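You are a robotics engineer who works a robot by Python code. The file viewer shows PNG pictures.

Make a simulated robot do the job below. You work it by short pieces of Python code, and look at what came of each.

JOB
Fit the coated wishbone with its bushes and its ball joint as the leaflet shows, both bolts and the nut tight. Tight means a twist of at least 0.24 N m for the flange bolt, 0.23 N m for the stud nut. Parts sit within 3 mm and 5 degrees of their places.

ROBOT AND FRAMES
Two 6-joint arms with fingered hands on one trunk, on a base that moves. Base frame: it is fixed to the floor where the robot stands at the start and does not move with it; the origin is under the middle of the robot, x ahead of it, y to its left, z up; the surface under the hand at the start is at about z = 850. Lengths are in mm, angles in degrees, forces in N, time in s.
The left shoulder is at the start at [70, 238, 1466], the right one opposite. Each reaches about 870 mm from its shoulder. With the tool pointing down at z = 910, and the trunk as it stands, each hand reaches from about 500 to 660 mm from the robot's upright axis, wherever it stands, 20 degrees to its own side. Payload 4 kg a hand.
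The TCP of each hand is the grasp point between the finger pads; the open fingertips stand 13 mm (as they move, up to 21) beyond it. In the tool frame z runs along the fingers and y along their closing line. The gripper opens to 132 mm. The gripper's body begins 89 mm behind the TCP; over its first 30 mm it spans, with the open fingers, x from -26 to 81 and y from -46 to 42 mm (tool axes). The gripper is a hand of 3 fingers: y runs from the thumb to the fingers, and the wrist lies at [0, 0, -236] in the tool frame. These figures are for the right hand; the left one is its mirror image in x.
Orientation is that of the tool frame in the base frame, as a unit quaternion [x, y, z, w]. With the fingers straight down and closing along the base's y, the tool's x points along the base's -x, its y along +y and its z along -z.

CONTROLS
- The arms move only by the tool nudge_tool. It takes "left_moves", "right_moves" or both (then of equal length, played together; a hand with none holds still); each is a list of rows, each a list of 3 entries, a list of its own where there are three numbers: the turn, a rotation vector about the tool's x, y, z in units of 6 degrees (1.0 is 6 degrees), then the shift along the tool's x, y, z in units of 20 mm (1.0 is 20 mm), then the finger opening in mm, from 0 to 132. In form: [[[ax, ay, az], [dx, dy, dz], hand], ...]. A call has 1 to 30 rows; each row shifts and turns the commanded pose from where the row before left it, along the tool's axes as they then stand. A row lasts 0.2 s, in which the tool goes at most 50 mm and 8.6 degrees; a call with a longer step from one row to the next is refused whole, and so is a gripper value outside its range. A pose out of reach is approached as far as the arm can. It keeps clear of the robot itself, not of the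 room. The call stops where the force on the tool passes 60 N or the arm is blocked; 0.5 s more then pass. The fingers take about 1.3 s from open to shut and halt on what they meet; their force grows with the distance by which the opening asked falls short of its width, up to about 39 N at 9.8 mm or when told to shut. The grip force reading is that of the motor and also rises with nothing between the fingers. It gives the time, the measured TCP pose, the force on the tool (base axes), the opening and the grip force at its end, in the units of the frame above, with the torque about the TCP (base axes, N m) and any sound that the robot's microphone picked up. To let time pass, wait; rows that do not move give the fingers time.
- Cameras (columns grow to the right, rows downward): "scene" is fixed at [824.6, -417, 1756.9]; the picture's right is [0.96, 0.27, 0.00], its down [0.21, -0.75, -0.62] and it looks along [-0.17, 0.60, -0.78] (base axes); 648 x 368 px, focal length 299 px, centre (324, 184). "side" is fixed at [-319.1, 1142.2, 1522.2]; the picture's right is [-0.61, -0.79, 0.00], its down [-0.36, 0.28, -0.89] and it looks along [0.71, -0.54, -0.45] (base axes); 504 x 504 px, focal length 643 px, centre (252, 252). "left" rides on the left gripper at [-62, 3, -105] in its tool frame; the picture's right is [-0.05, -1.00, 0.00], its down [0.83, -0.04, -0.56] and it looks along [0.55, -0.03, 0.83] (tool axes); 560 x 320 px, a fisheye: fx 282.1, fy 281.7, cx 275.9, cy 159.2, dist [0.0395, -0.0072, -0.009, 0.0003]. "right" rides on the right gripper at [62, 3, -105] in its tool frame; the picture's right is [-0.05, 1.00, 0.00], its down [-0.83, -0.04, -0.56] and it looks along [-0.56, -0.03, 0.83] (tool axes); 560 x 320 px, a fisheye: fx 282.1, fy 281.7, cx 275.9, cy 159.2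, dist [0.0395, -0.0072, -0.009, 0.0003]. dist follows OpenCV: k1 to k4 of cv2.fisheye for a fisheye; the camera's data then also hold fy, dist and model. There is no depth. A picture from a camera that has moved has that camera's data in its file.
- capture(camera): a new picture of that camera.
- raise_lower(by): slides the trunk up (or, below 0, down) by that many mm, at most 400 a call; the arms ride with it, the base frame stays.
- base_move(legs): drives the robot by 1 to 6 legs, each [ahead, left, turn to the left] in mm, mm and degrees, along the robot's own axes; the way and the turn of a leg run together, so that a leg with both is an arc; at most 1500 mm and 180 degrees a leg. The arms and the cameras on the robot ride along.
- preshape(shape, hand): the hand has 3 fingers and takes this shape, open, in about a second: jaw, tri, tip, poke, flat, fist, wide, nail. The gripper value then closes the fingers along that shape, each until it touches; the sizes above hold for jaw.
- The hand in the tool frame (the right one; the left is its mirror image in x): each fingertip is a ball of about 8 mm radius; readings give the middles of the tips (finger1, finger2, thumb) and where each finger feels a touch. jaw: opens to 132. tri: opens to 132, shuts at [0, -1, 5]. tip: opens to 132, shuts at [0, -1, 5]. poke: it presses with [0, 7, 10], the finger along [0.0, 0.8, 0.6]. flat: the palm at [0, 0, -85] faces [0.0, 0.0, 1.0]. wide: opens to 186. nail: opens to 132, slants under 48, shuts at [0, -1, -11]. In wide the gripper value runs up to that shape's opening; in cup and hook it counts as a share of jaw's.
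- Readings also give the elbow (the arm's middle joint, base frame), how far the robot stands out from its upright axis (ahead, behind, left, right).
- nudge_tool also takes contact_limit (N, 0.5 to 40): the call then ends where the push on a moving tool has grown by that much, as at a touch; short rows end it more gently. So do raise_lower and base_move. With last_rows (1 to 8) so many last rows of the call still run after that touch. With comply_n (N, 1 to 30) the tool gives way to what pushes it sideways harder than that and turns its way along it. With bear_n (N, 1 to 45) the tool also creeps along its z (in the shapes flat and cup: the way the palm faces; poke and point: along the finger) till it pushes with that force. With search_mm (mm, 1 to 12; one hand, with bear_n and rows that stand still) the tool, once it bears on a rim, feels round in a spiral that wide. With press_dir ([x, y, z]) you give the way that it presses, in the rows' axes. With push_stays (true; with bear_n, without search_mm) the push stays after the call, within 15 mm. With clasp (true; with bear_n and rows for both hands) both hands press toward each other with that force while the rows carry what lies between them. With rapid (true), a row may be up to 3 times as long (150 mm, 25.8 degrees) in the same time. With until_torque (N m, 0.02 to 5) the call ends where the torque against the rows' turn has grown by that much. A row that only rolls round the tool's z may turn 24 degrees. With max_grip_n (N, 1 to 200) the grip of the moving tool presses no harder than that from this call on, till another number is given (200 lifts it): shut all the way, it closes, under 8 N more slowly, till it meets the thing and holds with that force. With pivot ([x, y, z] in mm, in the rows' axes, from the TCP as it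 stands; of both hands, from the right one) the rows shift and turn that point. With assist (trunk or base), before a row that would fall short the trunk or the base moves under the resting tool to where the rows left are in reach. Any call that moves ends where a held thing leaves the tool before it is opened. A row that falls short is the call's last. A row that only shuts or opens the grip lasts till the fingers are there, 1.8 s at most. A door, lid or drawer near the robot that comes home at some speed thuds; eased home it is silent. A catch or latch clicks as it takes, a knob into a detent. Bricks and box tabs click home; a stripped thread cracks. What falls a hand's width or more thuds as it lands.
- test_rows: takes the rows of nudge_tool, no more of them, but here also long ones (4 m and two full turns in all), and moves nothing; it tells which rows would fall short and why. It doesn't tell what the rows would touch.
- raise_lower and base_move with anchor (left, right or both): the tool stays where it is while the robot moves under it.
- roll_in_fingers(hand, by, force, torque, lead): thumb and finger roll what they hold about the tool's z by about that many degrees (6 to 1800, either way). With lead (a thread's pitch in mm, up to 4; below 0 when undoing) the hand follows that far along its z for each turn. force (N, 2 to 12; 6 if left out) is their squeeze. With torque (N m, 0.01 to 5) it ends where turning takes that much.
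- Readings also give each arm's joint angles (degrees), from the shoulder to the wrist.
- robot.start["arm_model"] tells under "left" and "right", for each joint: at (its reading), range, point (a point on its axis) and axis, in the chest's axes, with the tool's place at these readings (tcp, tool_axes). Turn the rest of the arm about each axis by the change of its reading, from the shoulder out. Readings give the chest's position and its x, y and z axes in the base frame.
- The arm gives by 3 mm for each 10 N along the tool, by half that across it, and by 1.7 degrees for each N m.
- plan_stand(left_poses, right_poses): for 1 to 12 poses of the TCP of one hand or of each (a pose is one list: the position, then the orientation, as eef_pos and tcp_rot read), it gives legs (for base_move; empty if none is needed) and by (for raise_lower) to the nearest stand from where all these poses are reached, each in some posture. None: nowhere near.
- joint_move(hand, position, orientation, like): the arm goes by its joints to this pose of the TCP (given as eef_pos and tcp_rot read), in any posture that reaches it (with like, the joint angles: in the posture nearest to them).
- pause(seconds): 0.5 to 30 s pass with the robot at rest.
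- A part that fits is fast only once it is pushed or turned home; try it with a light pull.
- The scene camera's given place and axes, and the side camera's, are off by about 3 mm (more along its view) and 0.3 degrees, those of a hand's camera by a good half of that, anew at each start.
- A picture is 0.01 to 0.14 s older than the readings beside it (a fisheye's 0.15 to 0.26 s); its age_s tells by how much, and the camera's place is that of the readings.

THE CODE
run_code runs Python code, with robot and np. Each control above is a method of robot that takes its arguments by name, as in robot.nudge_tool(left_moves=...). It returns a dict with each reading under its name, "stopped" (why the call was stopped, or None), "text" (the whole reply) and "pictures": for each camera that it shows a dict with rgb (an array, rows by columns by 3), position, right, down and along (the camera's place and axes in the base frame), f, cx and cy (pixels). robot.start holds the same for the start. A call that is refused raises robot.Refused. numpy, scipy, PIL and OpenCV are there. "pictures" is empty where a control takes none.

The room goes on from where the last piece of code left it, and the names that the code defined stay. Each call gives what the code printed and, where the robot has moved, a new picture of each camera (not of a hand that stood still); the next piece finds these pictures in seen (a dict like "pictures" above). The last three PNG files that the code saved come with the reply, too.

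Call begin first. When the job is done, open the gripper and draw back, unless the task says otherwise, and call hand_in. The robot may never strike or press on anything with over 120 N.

Request:
begin()

```text
The code runs in /workdir/runs/start0.
clock: 0.0
left_eef_pos: [427.0, 726.1, 1177.2]
left_tcp_rot: [0.001, 1.0, -0.001, 0.0]
left_ft_force: [0.5, 0.3, -0.1]
left_ft_torque: [0.0, 0.04, -0.01]
left_finger_gap: 131.8
left_grip_force: 0.1
left_shape: jaw
left_fingertips: [[-11.5, 74.2, 5.3], [11.9, 73.0, 5.2], [-0.3, -74.8, 4.3]]
left_joint angles: [37.9, 62.1, 0.0, 49.0, 45.7, -102.8, 53.5]
left_elbow: [188.3, 518.9, 1365.7]
right_eef_pos: [598.6, -187.5, 1078.7]
right_tcp_rot: [0.001, 1.0, -0.001, -0.002]
right_ft_force: [0.5, -0.4, -0.1]
right_ft_torque: [-0.02, -0.05, 0.0]
right_finger_gap: 131.8
right_grip_force: 0.0
right_shape: jaw
right_fingertips: [[12.2, 73.8, 5.2], [-12.4, 74.1, 4.5], [-0.5, -75.3, 4.1]]
right_joint angles: [38.0, -6.4, 0.0, 72.5, -5.3, -110.5, -88.0]
right_elbow: [290.3, -201.4, 1232.4]
trunk travel left (down, up): [-911.0, 29.0]
robot x, y, heading: [1.0, 0.8, 0.3]
stands out: [637.0, 235.0, 809.0, 296.0]
chest position: [3.8, 2.4, 1464.5]
chest axes: [[1.0, 0.0, -0.0028], [0.0, 1.0, -0.0016], [0.0028, 0.0016, 1.0]]
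at 0 s; pictures: scene, right, left, side
```

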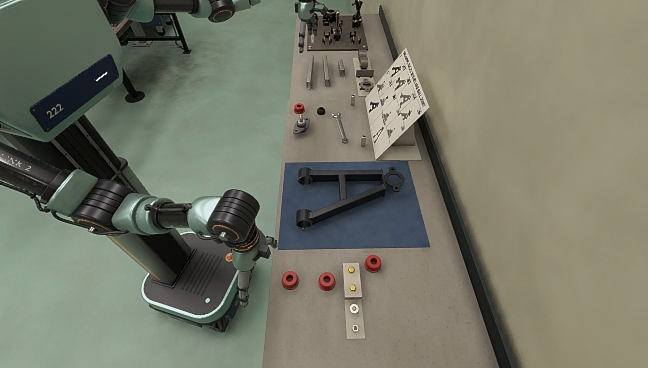

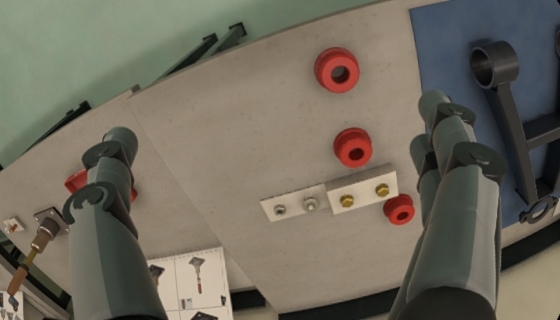

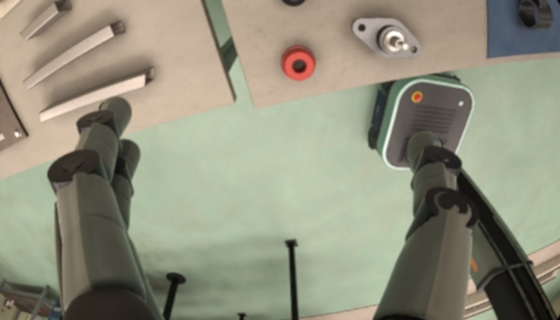

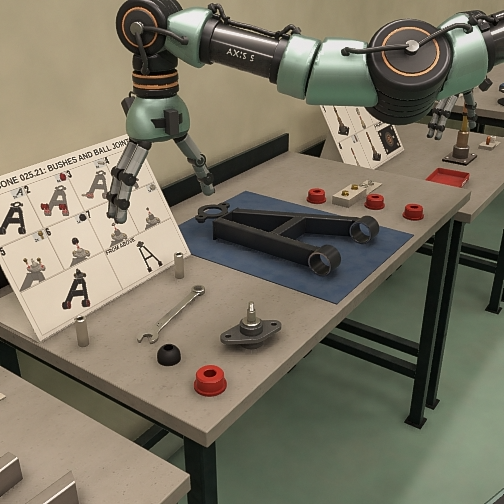

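```python
import numpy as np, cv2
from PIL import Image
print(robot.start.keys())
P=robot.start['pictures']
for k,v in P.items():
    print(k,{a:(b if a!='rgb' else b.shape) for a,b in v.items()})
def save(rgb,name,box=None,s=2):
    if box is not None:
        x0,y0,x1,y1=box; rgb=rgb[y0:y1,x0:x1]
    im=cv2.resize(np.ascontiguousarray(rgb),None,fx=s,fy=s,interpolation=cv2.INTER_CUBIC)
    Image.fromarray(im).save(name)
save(P['side']['rgb'],'a.png',(0,120,220,350),5)
save(P['scene']['rgb'],'b.png',(250,30,460,350),4)
save(P['side']['rgb'],'c.png',(100,150,504,420),3)
print(robot.start['arm_model'])
```

```text
dict_keys(['stopped', 'text', 'clock', 'left_eef_pos', 'left_tcp_rot', 'left_ft_force', 'left_ft_torque', 'left_finger_gap', 'left_grip_force', 'left_shape', 'left_fingertips', 'left_joint angles', 'left_elbow', 'right_eef_pos', 'right_tcp_rot', 'right_ft_force', 'right_ft_torque', 'right_finger_gap', 'right_grip_force', 'right_shape', 'right_fingertips', 'right_joint angles', 'right_elbow', 'trunk travel left (down, up)', 'robot x, y, heading', 'stands out', 'chest position', 'chest axes', 'pictures', 'arm_model'])
scene {'position': array([ 824.6, -417. , 1756.9]), 'right': array([0.9626, 0.2708, 0.    ]), 'down': array([ 0.2117, -0.7526, -0.6235]), 'along': array([-0.1688,  0.6002, -0.7818]), 'f': 298.8, 'cx': 324.0, 'cy': 184.0, 'age_s': 0.114, 'rgb': (368, 648, 3)}
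right {'position': array([ 537.3, -183. , 1184. ]), 'right': array([ 0.0509,  0.9987, -0.0019]), 'down': array([ 0.8315, -0.0413,  0.554 ]), 'along': array([ 0.5532, -0.0298, -0.8326]), 'f': 282.1, 'cx': 275.9, 'cy': 159.2, 'fy': 281.7, 'dist': array([ 0.0395, -0.0072, -0.009 ,  0.0003]), 'model': 'fisheye', 'age_s': 0.213, 'rgb': (320, 560, 3)}
left {'position': array([ 489.9,  729.3, 1280.1]), 'right': array([ 0.0519, -0.9987,  0.0019]), 'down': array([-0.8296, -0.042 ,  0.5568]), 'along': array([-0.556 , -0.0305, -0.8306]), 'f': 282.1, 'cx': 275.9, 'cy': 159.2, 'fy': 281.7, 'dist': array([ 0.0395, -0.0072, -0.009 ,  0.0003]), 'model': 'fisheye', 'age_s': 0.197, 'rgb': (320, 560, 3)}
side {'position': array([-319.1, 1142.2, 1522.2]), 'right': array([-0.6108, -0.7918,  0.    ]), 'down': array([-0.358 ,  0.2762, -0.892 ]), 'along': array([ 0.7062, -0.5448, -0.4521]), 'f': 642.6, 'cx': 252.0, 'cy': 252.0, 'age_s': 0.105, 'rgb': (504, 504, 3)}
{'left': {'at': [37.92, 62.09, 0.0, 49.03, 45.66, -102.78, 53.51], 'range': [[-66.0, 170.0], [-23.0, 147.0], [0.0, 0.0], [2.0, 144.0], [-164.0, 164.0], [-115.0, 115.0], [-172.0, 172.0]], 'point': [[65.9, 165.5, 0.9], [65.9, 235.3, 1.0], [93.7, 320.4, -34.3], [182.0, 518.7, -98.2], [252.2, 597.2, -95.9], [420.3, 721.4, -47.6], [420.5, 721.5, -102.6]], 'axis': [[0.0, -1.0, -0.0016], [0.7872, -0.001, 0.6167], [0.0, 0.0, 0.0], [0.545, -0.4669, -0.6964], [-0.7836, -0.5791, -0.225], [0.5942, -0.8043, 0.0008], [-0.0036, -0.0017, 1.0]], 'slides': [False, False, False, False, False, False, False], 'tcp': [421.2, 721.8, -284.0], 'tool_axes': [[-1.0, 0.0007, -0.0036], [0.0007, 1.0, 0.0017], [0.0036, 0.0017, -1.0]]}, 'right': {'at': [38.02, -6.35, 0.0, 72.53, -5.31, -110.54, -87.96], 'range': [[-66.0, 170.0], [-23.0, 147.0], [0.0, 0.0], [2.0, 144.0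], [-164.0, 164.0], [-115.0, 115.0], [-172.0, 172.0]], 'point': [[65.9, -170.2, 0.4], [65.9, -240.0, 0.2], [125.0, -229.3, -74.9], [286.4, -204.2, -231.6], [391.2, -197.7, -223.6], [591.6, -190.7, -147.4], [591.8, -190.5, -202.4]], 'axis': [[0.0, -1.0, -0.0016], [-0.7861, 0.001, -0.6181], [0.0, 0.0, 0.0], [0.0684, -0.9937, -0.0886], [0.9342, 0.0327, 0.3552], [0.0357, -0.9994, -0.002], [0.0045, 0.0022, -1.0]], 'slides': [False, False, False, False, False, False, False], 'tcp': [592.6, -190.2, -383.8], 'tool_axes': [[-1.0, -0.0001, -0.0045], [-0.0002, 1.0, 0.0022], [0.0045, 0.0022, -1.0]]}}
at 0 s; pictures: a.png, b.png, c.png
```

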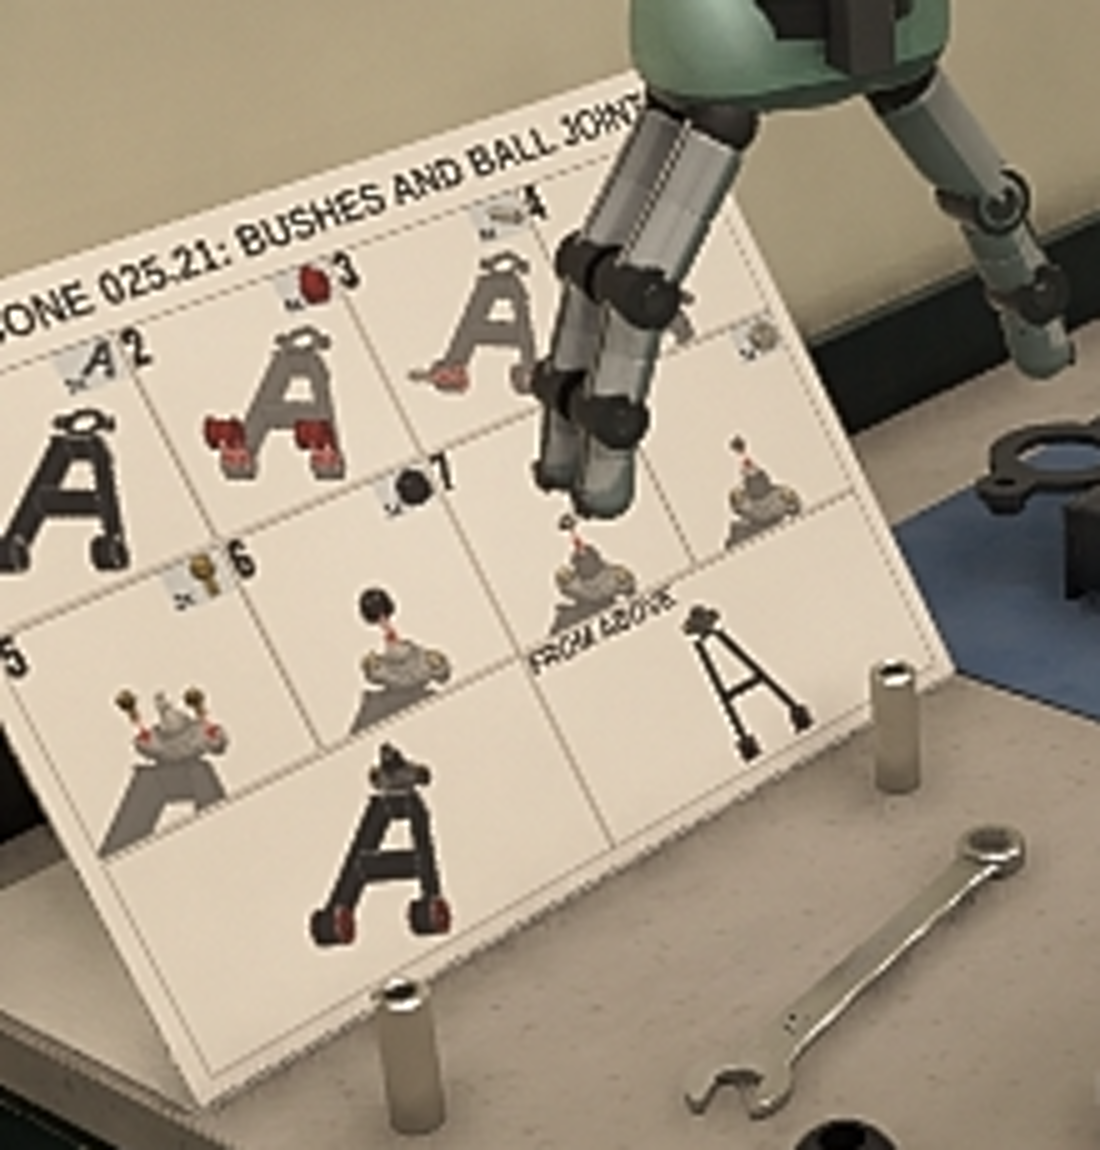

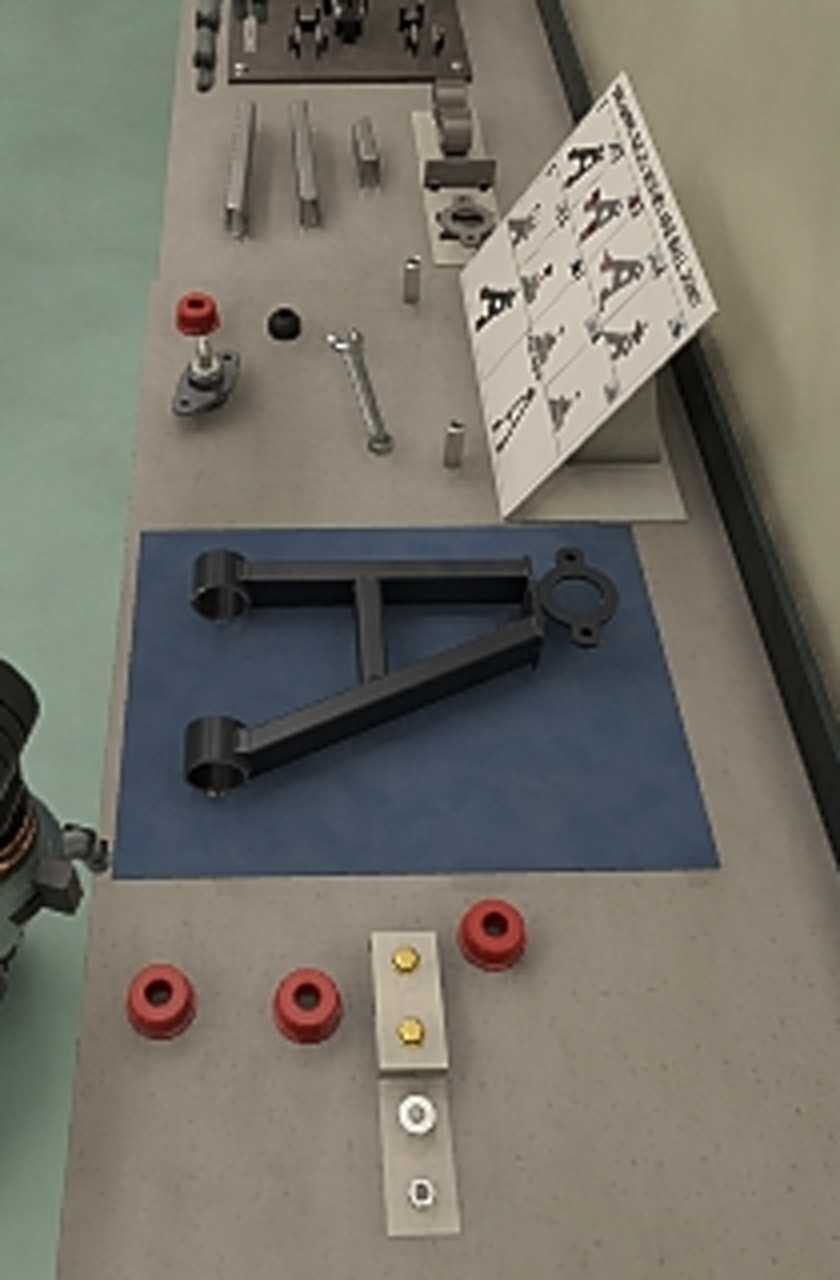

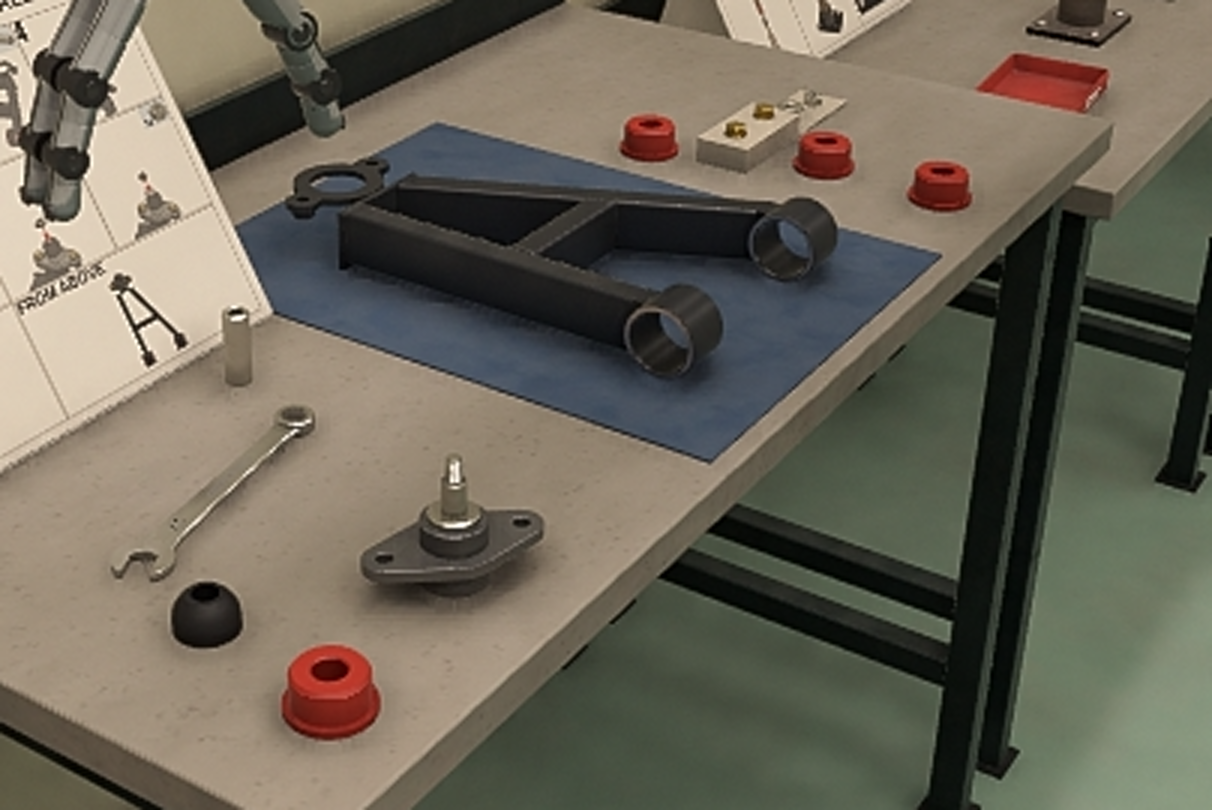

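```python
from scipy.spatial.transform import Rotation as Rot
import time
def ray(c,u,v):
    if c.get('model')=='fisheye':
        K=np.array([[c['f'],0,c['cx']],[0,c['fy'],c['cy']],[0,0,1]])
        xd=(u-c['cx'])/c['f']; yd=(v-c['cy'])/c['fy']
        td=np.hypot(xd,yd); k=c['dist']; t=td
        for _ in range(20):
            f=t*(1+k[0]*t**2+k[1]*t**4+k[2]*t**6+k[3]*t**8)-td
            df=1+3*k[0]*t**2+5*k[1]*t**4+7*k[2]*t**6+9*k[3]*t**8
            t-=f/df
        s=np.sin(t)/td if td>1e-9 else 1
        d=np.array([xd*s,yd*s,np.cos(t)])
    else:
        d=np.array([(u-c['cx'])/c['f'],(v-c['cy'])/c['f'],1])
    w=d[0]*np.array(c['right'])+d[1]*np.array(c['down'])+d[2]*np.array(c['along'])
    return np.array(c['position'],float),w/np.linalg.norm(w)
def onz(c,u,v,z):
    o,d=ray(c,u,v); return o+d*(z-o[2])/d[2]
def proj(c,p):
    p=np.atleast_2d(np.array(p,float))-c['position']
    x=p@c['right'];y=p@c['down'];z=p@c['along']
    if c.get('model')=='fisheye':
        r=np.hypot(x,y)+1e-12;t=np.arctan2(r,z);k=c['dist']
        td=t*(1+k[0]*t**2+k[1]*t**4+k[2]*t**6+k[3]*t**8)
        uv=np.stack([c['cx']+c['f']*td*x/r,c['cy']+c['fy']*td*y/r],1)
    else:
        uv=np.stack([c['cx']+c['f']*x/z,c['cy']+c['f']*y/z],1)
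    return uv
def tri(obs):
    A=np.zeros((3,3));b=np.zeros(3);rs=[]
    for c,u,v in obs:
        o,d=ray(c,u,v);M=np.eye(3)-np.outer(d,d);A+=M;b+=M@o;rs.append((o,M))
    p=np.linalg.solve(A,b)
    return p,[round(float(np.linalg.norm(M@(p-o))),1) for o,M in rs]
np.set_printoptions(precision=1,suppress=True,linewidth=150)
S=P['scene'];D=P['side']
def b(u,v): return (S,250+(u+.5)/4-.5,30+(v+.5)/4-.5)
def c_(u,v): return (D,100+(u+.5)/3-.5,150+(v+.5)/3-.5)
for n,p1,p2 in [('bushL top',(197,303),(330,668)),('bushR1',(160,992),(942,172)),('bushR2',(308,996),(824,140)),('bushR3',(494,922),(650,124)),
 ('stud top',(205,340),(454,458)),('boot top',(284,313),(206,592)),('sleeve near top',(455,426),(237,314)),('plate hole',(577,598),(339,182)),
 ('bolt1',(405,958),(736,127)),('bolt2',(411,1030),(763,109)),('mat c',(141,532),(711,463)),('mat c2',(113,878),(941,256)),('mat c3',(720,868),(438,123)),('ring',(380,442),(294,417))]:
    print(n,*tri([b(*p1),c_(*p2)]))
for n,uv in [('leaf bl',(461,272)),('leaf br',(504,518)),('edge',(150,282)),('edge2',(57,1275)),('washer',(416,1113)),('nut',(421,1192))]:
    print(n,onz(*b(*uv),850))
print('eyeL',onz(*b(218,583),875),'eyeR',onz(*b(217,752),875))
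```

```text
bushL top [389.3 684.2 878.3] [1.6, 1.6]
bushR1 [ 633.5 -117.5  879.4] [0.5, 0.5]
bushR2 [742.3 -90.  880.5] [1.6, 1.6]
bushR3 [865.9   6.  880.2] [1.1, 1.1]
stud top [446.5 555.  934.7] [1.1, 1.1]
boot top [493.6 698.4 875.4] [0.8, 0.8]
sleeve near top [730.  527.9 905.3] [0.2, 0.2]
plate hole [884.3 333.5 902. ] [1.7, 1.7]
bolt1 [805.7 -43.1 884.3] [1.3, 1.3]
bolt2 [822.3 -95.2 884.1] [1.9, 1.9]
mat c [443.9 341.6 852.4] [0.5, 0.5]
mat c2 [557.8 -28.9 853.9] [0.1, 0.1]
mat c3 [1038.9  116.3  853.9] [0.8, 0.8]
ring [651.6 532.9 859.1] [1.0, 1.0]
leaf bl [676.4 871.7 850. ]
leaf br [799.6 464.7 850. ]
edge [305.9 745.9 850. ]
edge2 [ 626.2 -310.8  850. ]
washer [ 837.2 -142.4  850. ]
nut [ 851.8 -193.6  850. ]
eyeL [548.7 280.3 875. ] eyeR [607.4  97.7 875. ]
at 0 s; pictures: none, as the robot has not moved
```

```python
from scipy.optimize import least_squares
ST=dict(robot.start)
def upd(r):
    global ST
    for k,v in r.items():
        if k not in('pictures','text'): ST[k]=v
    return r
def pose(h):
    return np.array(ST[h+'_eef_pos'],float),Rot.from_quat(ST[h+'_tcp_rot']).as_matrix()
def unit(v):
    v=np.array(v,float);return v/np.linalg.norm(v)
def frame(z,y):
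    z=unit(z);y=np.array(y,float);y=unit(y-z*(y@z));return np.stack([np.cross(y,z),y,z],1)
GRIP={'left':132,'right':132}
def mkrows(p0,R0,p1,R1,g,step=40,astep=7.5,n=None):
    rv=Rot.from_matrix(R0.T@R1).as_rotvec()
    if n is None: n=max(1,int(np.ceil(np.linalg.norm(p1-p0)/step)),int(np.ceil(np.degrees(np.linalg.norm(rv))/astep)))
    rows=[];R=R0.copy();dR=Rot.from_rotvec(rv/n).as_matrix()
    for i in range(n):
        rows.append([list(map(float,np.degrees(rv)/n/6)),list(map(float,R.T@((p1-p0)/n)/20)),float(g)])
        R=R@dR
    return rows
def rep(h,r=None):
    p,R=pose(h)
    print(h,'t=%.1f'%ST['clock'],'pos',p,'F',np.array(ST[h+'_ft_force']),'T',ST[h+'_ft_torque'],'gap',ST[h+'_finger_gap'],'gf',ST[h+'_grip_force'],'stop:',ST.get('stopped'))
def nudge(h,rows,**kw):
    r=upd(robot.nudge_tool(**{h+'_moves':rows},**kw));GRIP[h]=rows[-1][2];return r
def move(h,p1=None,R1=None,g=None,step=40,astep=7.5,quiet=False,**kw):
    p0,R0=pose(h)
    p1=p0 if p1 is None else np.array(p1,float); R1=R0 if R1 is None else R1
    g=GRIP[h] if g is None else g
    rows=mkrows(p0,R0,p1,R1,g,step,astep)
    for i in range(0,len(rows),30):
        r=nudge(h,rows[i:i+30],**kw)
        if r['stopped']: break
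    p,R=pose(h)
    if not quiet:
        rep(h);print('   err',p-p1,'ang %.1f'%np.degrees(Rot.from_matrix(R.T@R1).magnitude()))
    return r
def test(h,p1,R1):
    p0,R0=pose(h)
    return robot.test_rows(**{h+'_moves':mkrows(p0,R0,np.array(p1,float),R1,GRIP[h],200,30)})['text']
AM=robot.start['arm_model']
def fk(h,q,full=False):
    m=AM[h];R=np.eye(3);t=np.zeros(3);pts=[]
    for i in range(7):
        ax=np.array(m['axis'][i]);pt=np.array(m['point'][i]);pts.append(R@pt+t)
        if i==2: continue
        Ri=Rot.from_rotvec(unit(ax)*np.radians(q[i]-m['at'][i])).as_matrix()
        t=t+R@(pt-Ri@pt);R=R@Ri
    p=R@np.array(m['tcp'])+t;Rt=R@np.array(m['tool_axes']).T
    return (p,Rt,pts) if full else (p,Rt)
def chest():
    return np.array(ST['chest position']),np.array(ST['chest axes']).T
def ik(h,p,R,ch=None,q0=None,tries=12):
    cp,cR=chest() if ch is None else ch
    pl=cR.T@(np.array(p)-cp);Rl=cR.T@R
    idx=[0,1,3,4,5,6];rg=np.array(AM[h]['range'])[idx]
    def full(x):
        q=np.zeros(7);q[idx]=x;return q
    def f(x):
        a,B=fk(h,full(x));return np.r_[a-pl,200*Rot.from_matrix(B@Rl.T).as_rotvec()]
    sols=[];rs=np.random.RandomState(0)
    for k in range(tries):
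        x0=np.array(ST[h+'_joint angles'] if q0 is None else q0)[idx] if k==0 else rs.uniform(rg[:,0],rg[:,1])
        x0=np.clip(x0,rg[:,0]+.1,rg[:,1]-.1)
        s=least_squares(f,x0,bounds=(rg[:,0],rg[:,1]),max_nfev=40)
        if np.linalg.norm(s.fun)<2 and not any(np.abs(full(s.x)-q).max()<3 for q in sols): sols.append(full(s.x))
    return sols
for h in('left','right'):
    cp,cR=chest();a,B=fk(h,ST[h+'_joint angles']);print(cp+cR@a,ST[h+'_eef_pos'])
bl=onz(*b(461,272),851);br=onz(*b(504,518),851)
print(bl,br,onz(D,203/5,120+1108/5,851),onz(D,955/5,120+678/5,851))
EY=unit([-.29,.957,0]);EX=np.array([EY[1],-EY[0],0]);EZ=np.array([0,0,1.])
for bb,uv in((bl,(622,72)),(br,(717,311))):
    o,d=ray(*b(*uv));t=((bb-o)@EY)/(d@EY);p=o+d*t;print(p,(p-bb)@EX,p[2]-851)
```

```text
[ 424.   723.7 1178. ] [427.0, 726.1, 1177.2]
[ 595.2 -187.8 1079. ] [598.6, -187.5, 1078.7]
[676.5 870.3 851. ] [799.6 463.8 851. ] [679. 856. 851.] [800.1 454.9 851. ]
[ 819.3  913.5 1106.5] 149.13613833519432 255.53161979996185
[ 944.1  507.5 1109.6] 150.9056127054275 258.5894383858181
at 0 s; pictures: none, as the robot has not moved
```

```python
RT=np.stack([EX,EY,EZ],1)
def W(u,v,z): return RT@np.array([u,v,z],float)
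def T(p): return RT.T@np.array(p,float)
for uv in [(142,290),(160,275),(228,322),(238,305),(200,318)]: print(T(onz(S,*uv,200)))
r=upd(robot.base_move(legs=[[0,0,16.6]]));print(r['text'])
r=upd(robot.raise_lower(by=-200,anchor='both'));print(r['text'])
```

```text
[-266.2  -82.1  200. ]
[-198.6   -3.3  200. ]
[ 208.4 -247.   200. ]
[ 244.4 -167.7  200. ]
[  67.7 -225.9  200. ]
clock: 1.5
left_eef_pos: [202.0, 816.0, 1177.0]
left_tcp_rot: [-0.144, 0.99, -0.001, -0.002]
left_ft_force: [-0.1, -0.6, -0.3]
left_ft_torque: [0.01, 0.02, 0.0]
left_finger_gap: 131.8
left_grip_force: 0.0
left_shape: jaw
left_fingertips: [[-11.5, 74.2, 5.3], [11.9, 73.0, 5.2], [-0.3, -74.8, 4.3]]
left_joint angles: [38.1, 62.0, 0.0, 49.0, 45.5, -102.9, 53.5]
left_elbow: [28.7, 553.8, 1362.8]
right_eef_pos: [628.5, -8.7, 1078.3]
right_tcp_rot: [-0.145, 0.989, -0.001, -0.002]
right_ft_force: [0.2, 0.1, 0.5]
right_ft_torque: [-0.02, 0.03, 0.0]
right_finger_gap: 131.8
right_grip_force: 0.0
right_shape: jaw
right_fingertips: [[12.2, 73.8, 5.2], [-12.4, 74.1, 4.5], [-0.5, -75.3, 4.1]]
right_joint angles: [38.1, -6.3, 0.0, 72.4, -5.4, -110.6, -88.0]
right_elbow: [336.1, -111.6, 1231.8]
trunk travel left (down, up): [-911.0, 29.0]
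robot x, y, heading: [-1.9, -2.2, 16.8]
stands out: [638.0, 270.0, 807.0, 297.0]
chest position: [4.2, 2.4, 1464.5]
chest axes: [[0.9579, 0.287, -0.0034], [-0.287, 0.9579, -0.0007], [0.0031, 0.0016, 1.0]]
clock: 2.7
left_eef_pos: [201.9, 818.3, 1176.8]
left_tcp_rot: [-0.144, 0.99, 0.0, -0.001]
left_ft_force: [0.1, -0.3, -0.2]
left_ft_torque: [-0.01, 0.03, 0.03]
left_finger_gap: 131.8
left_grip_force: 0.1
left_shape: jaw
left_fingertips: [[-11.5, 74.2, 5.3], [11.9, 73.0, 5.2], [-0.3, -74.8, 4.3]]
left_joint angles: [41.3, 62.7, 0.0, 49.9, 44.2, -106.4, 53.3]
left_elbow: [32.9, 555.1, 1346.7]
right_eef_pos: [626.7, -7.2, 1078.9]
right_tcp_rot: [-0.145, 0.989, -0.001, -0.001]
right_ft_force: [0.1, 0.0, 0.0]
right_ft_torque: [0.03, -0.01, 0.02]
right_finger_gap: 131.8
right_grip_force: 0.1
right_shape: jaw
right_fingertips: [[12.2, 73.8, 5.2], [-12.4, 74.1, 4.5], [-0.5, -75.3, 4.1]]
right_joint angles: [39.7, -6.6, 0.0, 74.9, -5.6, -114.6, -88.1]
right_elbow: [341.4, -108.7, 1212.5]
right hand out of reach, approached as far as the arm can: row 1
trunk travel left (down, up): [-881.0, 59.0]
robot x, y, heading: [-1.9, -2.1, 16.8]
stands out: [638.0, 270.0, 808.0, 296.0]
chest position: [2.6, 3.2, 1437.9]
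chest axes: [[0.958, 0.2866, -0.0026], [-0.2866, 0.958, -0.0015], [0.002, 0.0021, 1.0]]
at 3 s; pictures: scene, right, left, side
```

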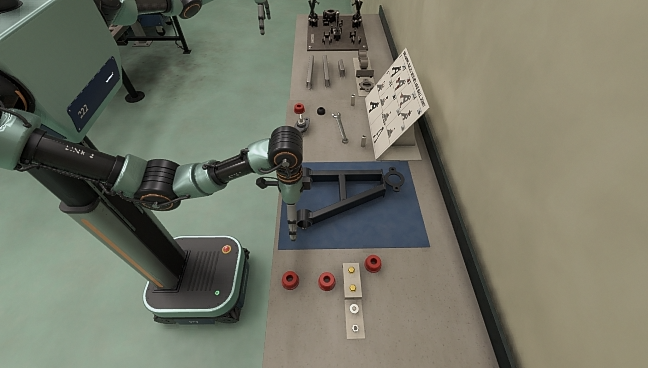

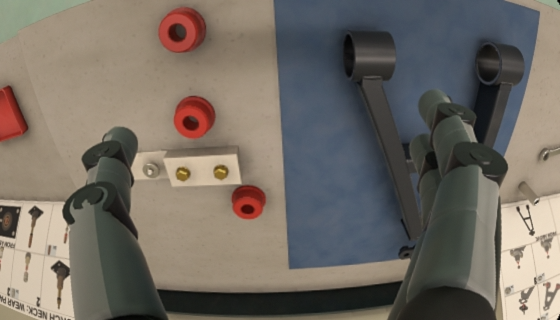

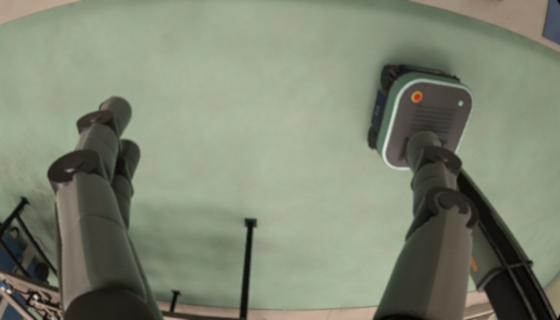

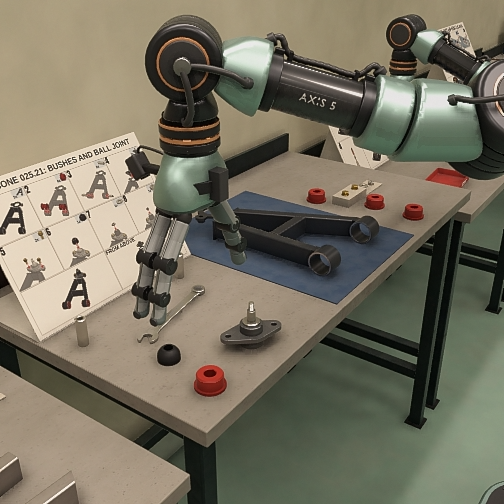

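```python
seen0=dict(seen)
def fkb(h,Q):
    m=AM[h];N=len(Q);R=np.tile(np.eye(3),(N,1,1));t=np.zeros((N,3));pts=[];axs=[]
    for i in range(7):
        ax=np.array(m['axis'][i]);pt=np.array(m['point'][i]);pts.append(R@pt+t)
        if i==2: axs.append(np.zeros((N,3)));continue
        axs.append(R@unit(ax))
        Ri=Rot.from_rotvec(np.outer(np.radians(Q[:,i]-m['at'][i]),unit(ax))).as_matrix()
        t=t+np.einsum('nij,nj->ni',R,pt-Ri@pt);R=R@Ri
    A=np.array(m['tool_axes']).T;U,_,Vt=np.linalg.svd(A)
    return R@np.array(m['tcp'])+t,R@(U@Vt),np.stack(pts,1),np.stack(axs,1)
def ikb(h,Pl,Rl,Q0,it=40):
    # poses in chest frame, batch
    rg=np.array(AM[h]['range']);Q=np.array(Q0,float).copy()
    for _ in range(it):
        p,R,pts,axs=fkb(h,Q)
        e=np.concatenate([Pl-p,200*Rot.from_matrix(Rl@R.transpose(0,2,1)).as_rotvec()],1)
        J=np.concatenate([np.cross(axs,p[:,None]-pts),200*axs],2).transpose(0,2,1)
        dq=np.einsum('nji,nj->ni',J,np.linalg.solve(J@J.transpose(0,2,1)+100*np.eye(6),e[...,None])[...,0])
        dq*=np.minimum(1,.4/np.abs(dq).max(1,keepdims=True).clip(1e-9))
        Q=np.clip(Q+np.degrees(dq),rg[:,0],rg[:,1])
    return Q,np.linalg.norm(e,axis=1)
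def margin(h,Q):
    rg=np.array(AM[h]['range']);m=np.minimum(Q-rg[:,0],rg[:,1]-Q);m[:,2]=999;return m.min(1)
Rd=frame([0,0,-1],[0,1,0])
for dz in(-600,-500,-400,-300,-200):
    xs=np.arange(250,801,50);ys=np.arange(-600,101,100)
    G=np.array([[x,y,dz] for y in ys for x in xs],float)
    Q,e=ikb('right',G,np.tile(Rd,(len(G),1,1)),np.tile(AM['right']['at'],(len(G),1)))
    m=np.where(e<2,margin('right',Q),-1).reshape(len(ys),-1)
    print('dz',dz,'   x',xs)
    for y,row in zip(ys,m): print('%5d'%y,' '.join('%3d'%v if v>=0 else '  .' for v in row))
```

```text
dz -600    x [250 300 350 400 450 500 550 600 650 700 750 800]
 -600  39  51  46  42   8   .   .   .   .   .   .   .
 -500  34  46  41  39  39  34   .   .   .   .   .   .
 -400  35  38  34  32  33  36  31   .   .   .   .   .
 -300  33  30  28  28  29  30  29   .   .   .   .   .
 -200  13  14  15  16  17  18  18   .   .   .   .   .
 -100   .   .   .   1   4   7   9   .   .   .   .   .
    0   .   .   .   .   .   .   .   .   .   .   .   .
  100   .   .   .   .   .   .   .   .   .   .   .   .
dz -500    x [250 300 350 400 450 500 550 600 650 700 750 800]
 -600   .  30  42  33  30  34   .   .   .   .   .   .
 -500   .  30  37  28  24  24  29   .   .   .   .   .
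 -400  21  27  24  19  17  18  22  30   .   .   .   .
 -300  14  14  11  10  11  14  18  25   .   .   .   .
 -200   6   9  10   9  11  13  17  18   .   .   .   .
 -100   .   .   .   .   .   2   6   8   .   .   .   .
    0   .   .   .   .   .   .   .   .   .   .   .   .
  100   .   .   .   .   .   .   .   .   .   .   .   .
dz -400    x [250 300 350 400 450 500 550 600 650 700 750 800]
 -600   .   .   .  29  19  18  24   .   .   .   .   .
 -500   .   .   .  24  13  10  12  20   .   .   .   .
 -400   .   .  22   9   4   3   6  12  23   .   .   .
 -300   0   0   .   .   .   .   1   8  17   .   .   .
 -200   .   .   .   .   .   .   1   7  17   .   .   .
 -100   .   .   .   .   .   .   3   6   9   .   .   .
    0   .   .   .   .   .   .   .   .   .   .   .   .
  100   .   .   .   .   .   .   .   .   .   .   .   .
dz -300    x [250 300 350 400 450 500 550 600 650 700 750 800]
 -600   .   .   .   .   9   5   9   .   .   .   .   .
 -500   .   .   .  35   3   .   .   5   .   .   .   .
 -400   .   .   .   1   .   .   .   .   8   .   .   .
 -300   .   .   .   .   .   .   .   .   3   8   .   .
 -200   .   .   .   .   .   .   .   .   2  11   .   .
 -100   .   .   .   .   .   .   .   .   6   .   .   .
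    0   .   .   .   .   .   .   .   .   0   .   .   .
  100   .   .   .   .   .   .   .   .   .   .   .   .
dz -200    x [250 300 350 400 450 500 550 600 650 700 750 800]
 -600   .   .   .   .   .   .   .   .   .   .   .   .
 -500   .   .   .   .   .   .   .   .   8   .   .   .
 -400   .   .   .   .   .   .   .   .   .   .   .   .
 -300   .   .   .   .   .   .   .   .   .  13   .   .
 -200   .   .   .   .   .   .   .   .   .  11   .   .
 -100   .   .   .   .   .   .   .   .   .   .   .   .
    0   .   .   .   .   .   .   .   .   0   .   .   .
  100   .   .   .   .   .   .   .   .   .   .   .   .
at 3 s; pictures: none, as the robot has not moved
```

```python
r=upd(robot.base_move(legs=[[200,0,0]]));rep('left');print(ST['robot x, y, heading'])
def TF(z,y): return RT@frame(z,y)
Rl=TF([1,0,0],[0,1,0])
print(test('left',W(836,417,1058),Rl))
print(ik('left',W(836,417,1058),Rl))
```

```text
left t=5.0 pos [ 391.9  874.4 1177.1] F [ 0.  -0.9  0.3] T [0.01, -0.01, 0.03] gap 131.8 gf 0.0 stop: None
[188.1, 54.4, 16.9]
left hand would fall short: row 1, 2, 3, 4 (row 1: the arm can't take that pose from this posture; short by 14.0 mm and 3.0 degrees; another posture of the arm reaches the last pose; with assist the robot looks for a place from which the rows are in reach)
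left fingertips at the last pose, as now bent (base frame): [[661.0, 711.0, 1071.0], [661.0, 711.0, 1047.0], [703.0, 568.0, 1059.0]]
[array([ -0. ,  25.5,   0. ,  77.1,   1. ,  12.9, 114.5])]
at 5 s; pictures: scene, right, left, side
```

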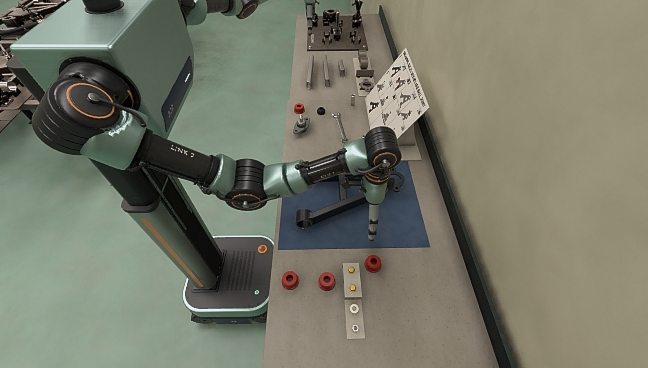

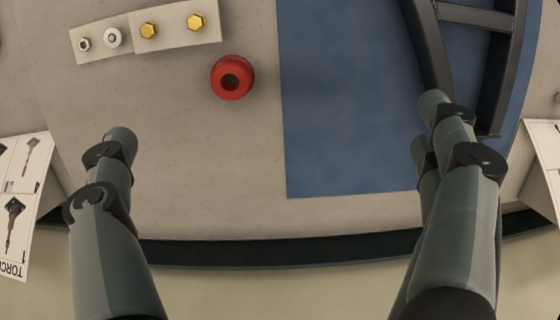

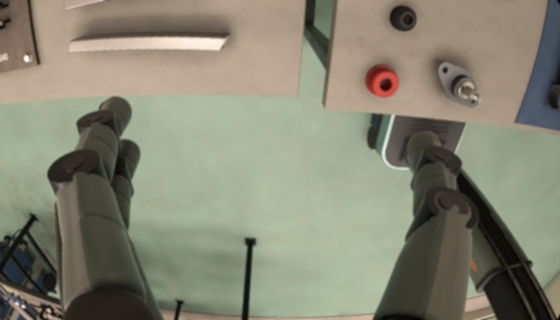

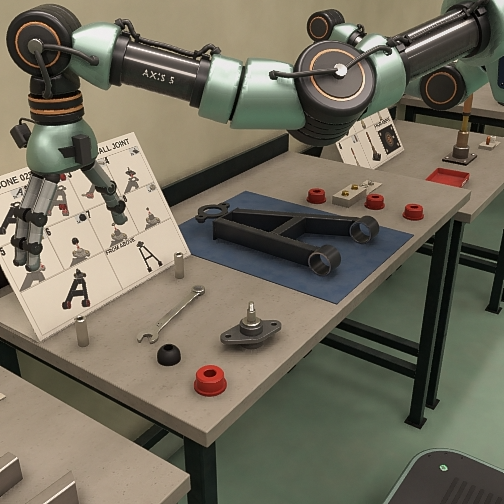

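```python
def jpath(h,q1,n=8):
    cp,cR=chest();q0=np.array(ST[h+'_joint angles'])
    Q=np.linspace(q0,q1,n+1);p,R,pts,_=fkb(h,Q)
    for i in range(n+1): print('  tcp',T(cp+cR@p[i]),'wrist',T(cp+cR@pts[i,5]),'elbow',T(cp+cR@pts[i,3]))
def jm(h,p,R,like=None):
    kw={} if like is None else {'like':[float(x) for x in like]}
    r=upd(robot.joint_move(hand=h,position=[float(x) for x in p],orientation=[float(x) for x in Rot.from_matrix(R).as_quat()],**kw))
    rep(h);print('   q',ST[h+'_joint angles'],'T',T(pose(h)[0]));return r
q=ik('left',W(790,430,1120),Rl)[0];print(q);jpath('left',q)
```

```text
[-12.6  38.    0.   96.5  66.7   8.6  60.9]
  tcp [ 625.9  721.4 1178.6] wrist [ 625.9  721.8 1415. ] elbow [ 389.9  521.5 1346.9]
  tcp [ 687.2  710.1 1142.8] wrist [ 646.4  687.1 1374.5] elbow [ 386.9  513.2 1321.1]
  tcp [ 742.8  682.3 1113.1] wrist [ 657.8  650.6 1331.4] elbow [ 379.1  504.1 1295.2]
  tcp [ 787.9  640.5 1090.8] wrist [ 659.9  613.  1287.6] elbow [ 366.6  494.3 1270.2]
  tcp [ 819.1  589.9 1077.6] wrist [ 653.   575.  1245.1] elbow [ 349.5  483.7 1246.9]
  tcp [ 834.5  537.2 1074.7] wrist [ 637.7  537.1 1205.7] elbow [ 328.2  472.4 1226.1]
  tcp [ 834.   489.3 1082.1] wrist [ 615.2  499.9 1171. ] elbow [ 303.   460.5 1208.4]
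  tcp [ 818.6  452.3 1098.2] wrist [ 586.7  464.1 1142.1] elbow [ 274.5  447.9 1194.5]
  tcp [ 790.  430. 1120.] wrist [ 553.6  430.  1119.9] elbow [ 243.4  434.7 1184.9]
at 5 s; pictures: none, as the robot has not moved
```

```python
jm('left',W(790,430,1120),Rl,q)
move('left',W(836,417,1060),Rl)
def cap(c):
    return upd(robot.capture(camera=c))['pictures'][c]
L1=cap('left');save(L1['rgb'],'a.png',None,3)
```

```text
left t=8.8 pos [ 632.6  642.4 1118.1] F [-0.6  0.8 -0.2] T [0.02, -0.01, 0.0] gap 131.8 gf 0.3 stop: None
   q [-12.5, 38.1, 0.0, 96.3, 65.5, 8.6, 62.4] T [ 791.7  431.3 1118.1]
left t=10.7 pos [ 674.9  641.5 1064. ] F [ 0.  -0.5  0.4] T [0.03, 0.04, 0.04] gap 131.8 gf 0.1 stop: None
   err [-4.2 -0.   4. ] ang 0.2
at 11 s; pictures: scene, left, side, a.png
```

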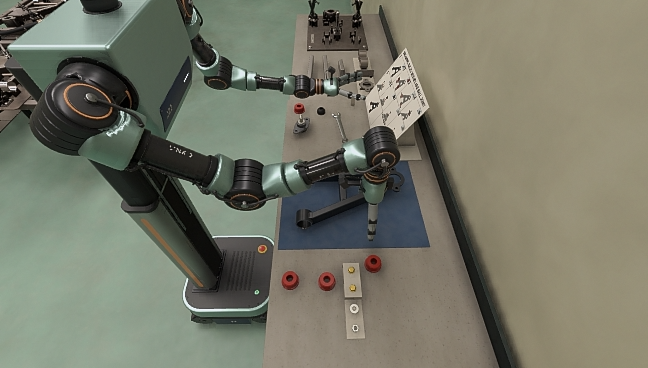

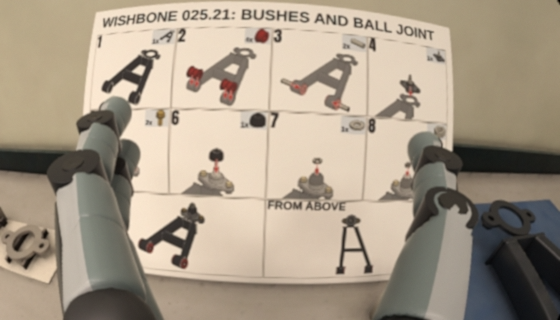

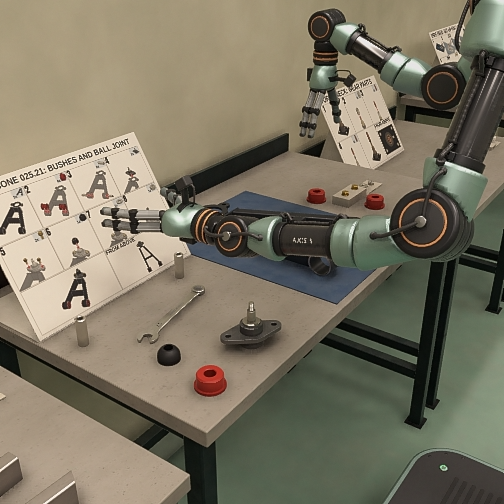

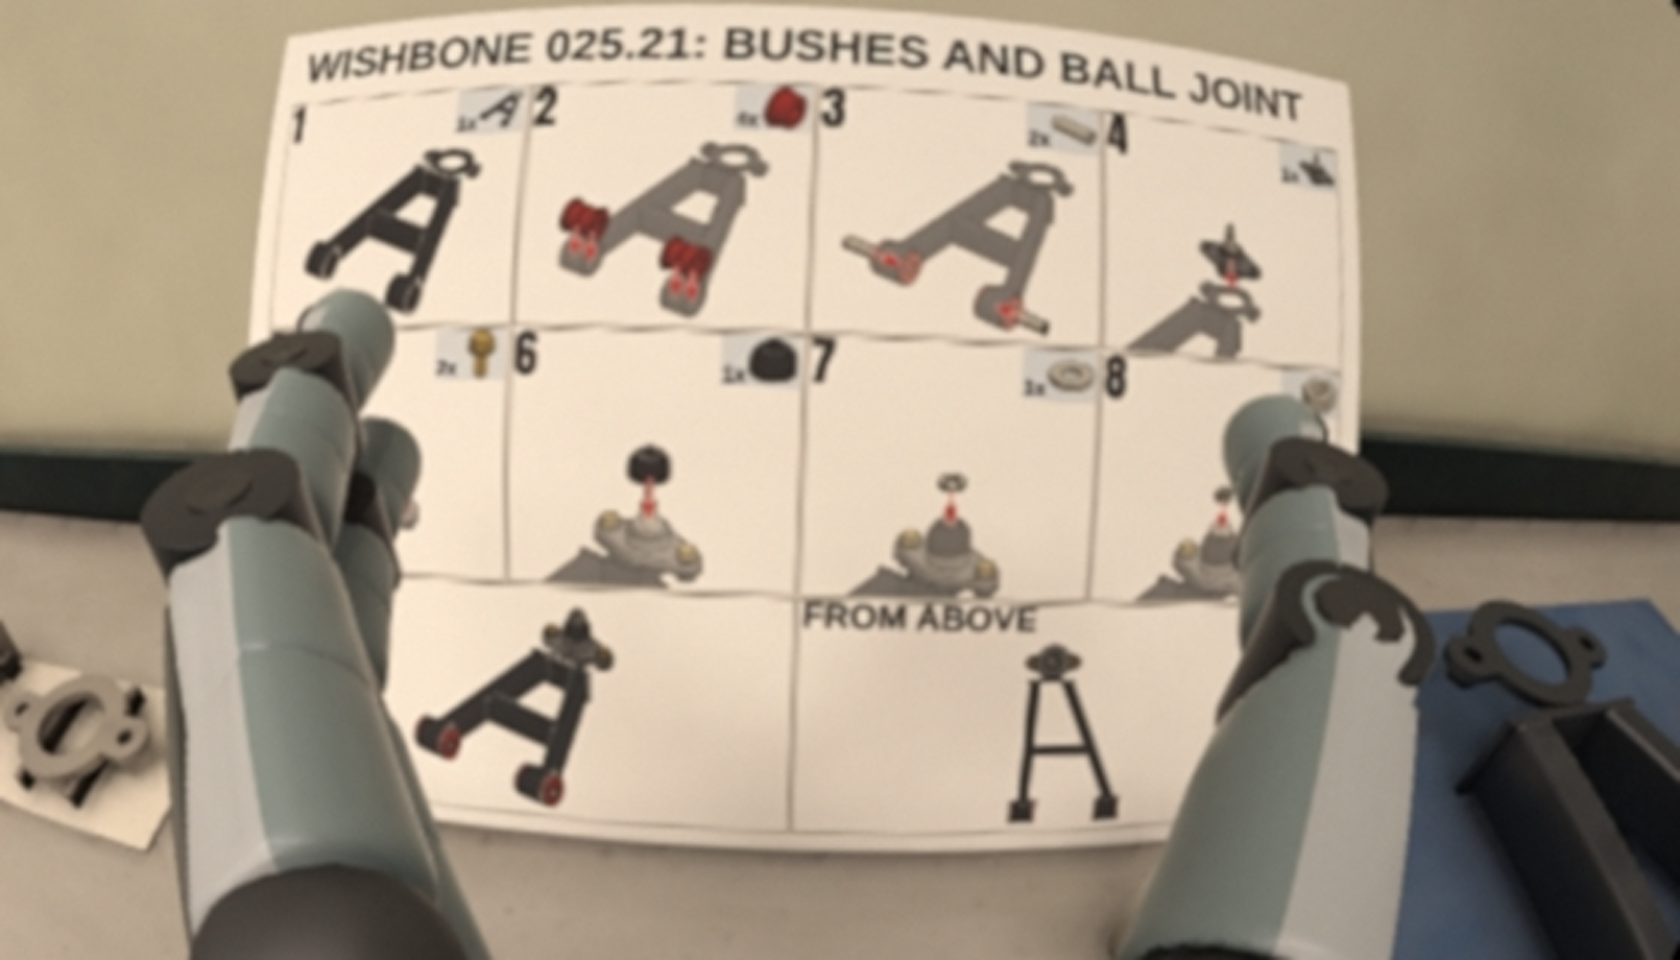

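```python
move('left',W(930,440,1075),Rl)
L2=cap('left');save(L2['rgb'],'a.png',(100,0,460,200),4)
move('left',W(880,500,1010),Rl)
L3=cap('left');save(L3['rgb'],'b.png',(120,30,440,290),4)
```

```text
left t=12.0 pos [ 764.   690.9 1076. ] F [-0.3  0.4  0.2] T [0.02, -0.05, 0.02] gap 131.8 gf 0.1 stop: None
   err [1.6 0.1 1. ] ang 0.3
left t=13.9 pos [ 698.6  730.3 1008.3] F [ 1.1 -0.7 -0.9] T [-0.01, 0.01, 0.0] gap 131.8 gf 0.1 stop: None
   err [ 1.4 -3.4 -1.7] ang 0.4
at 14 s; pictures: scene, left, side, a.png, b.png
```

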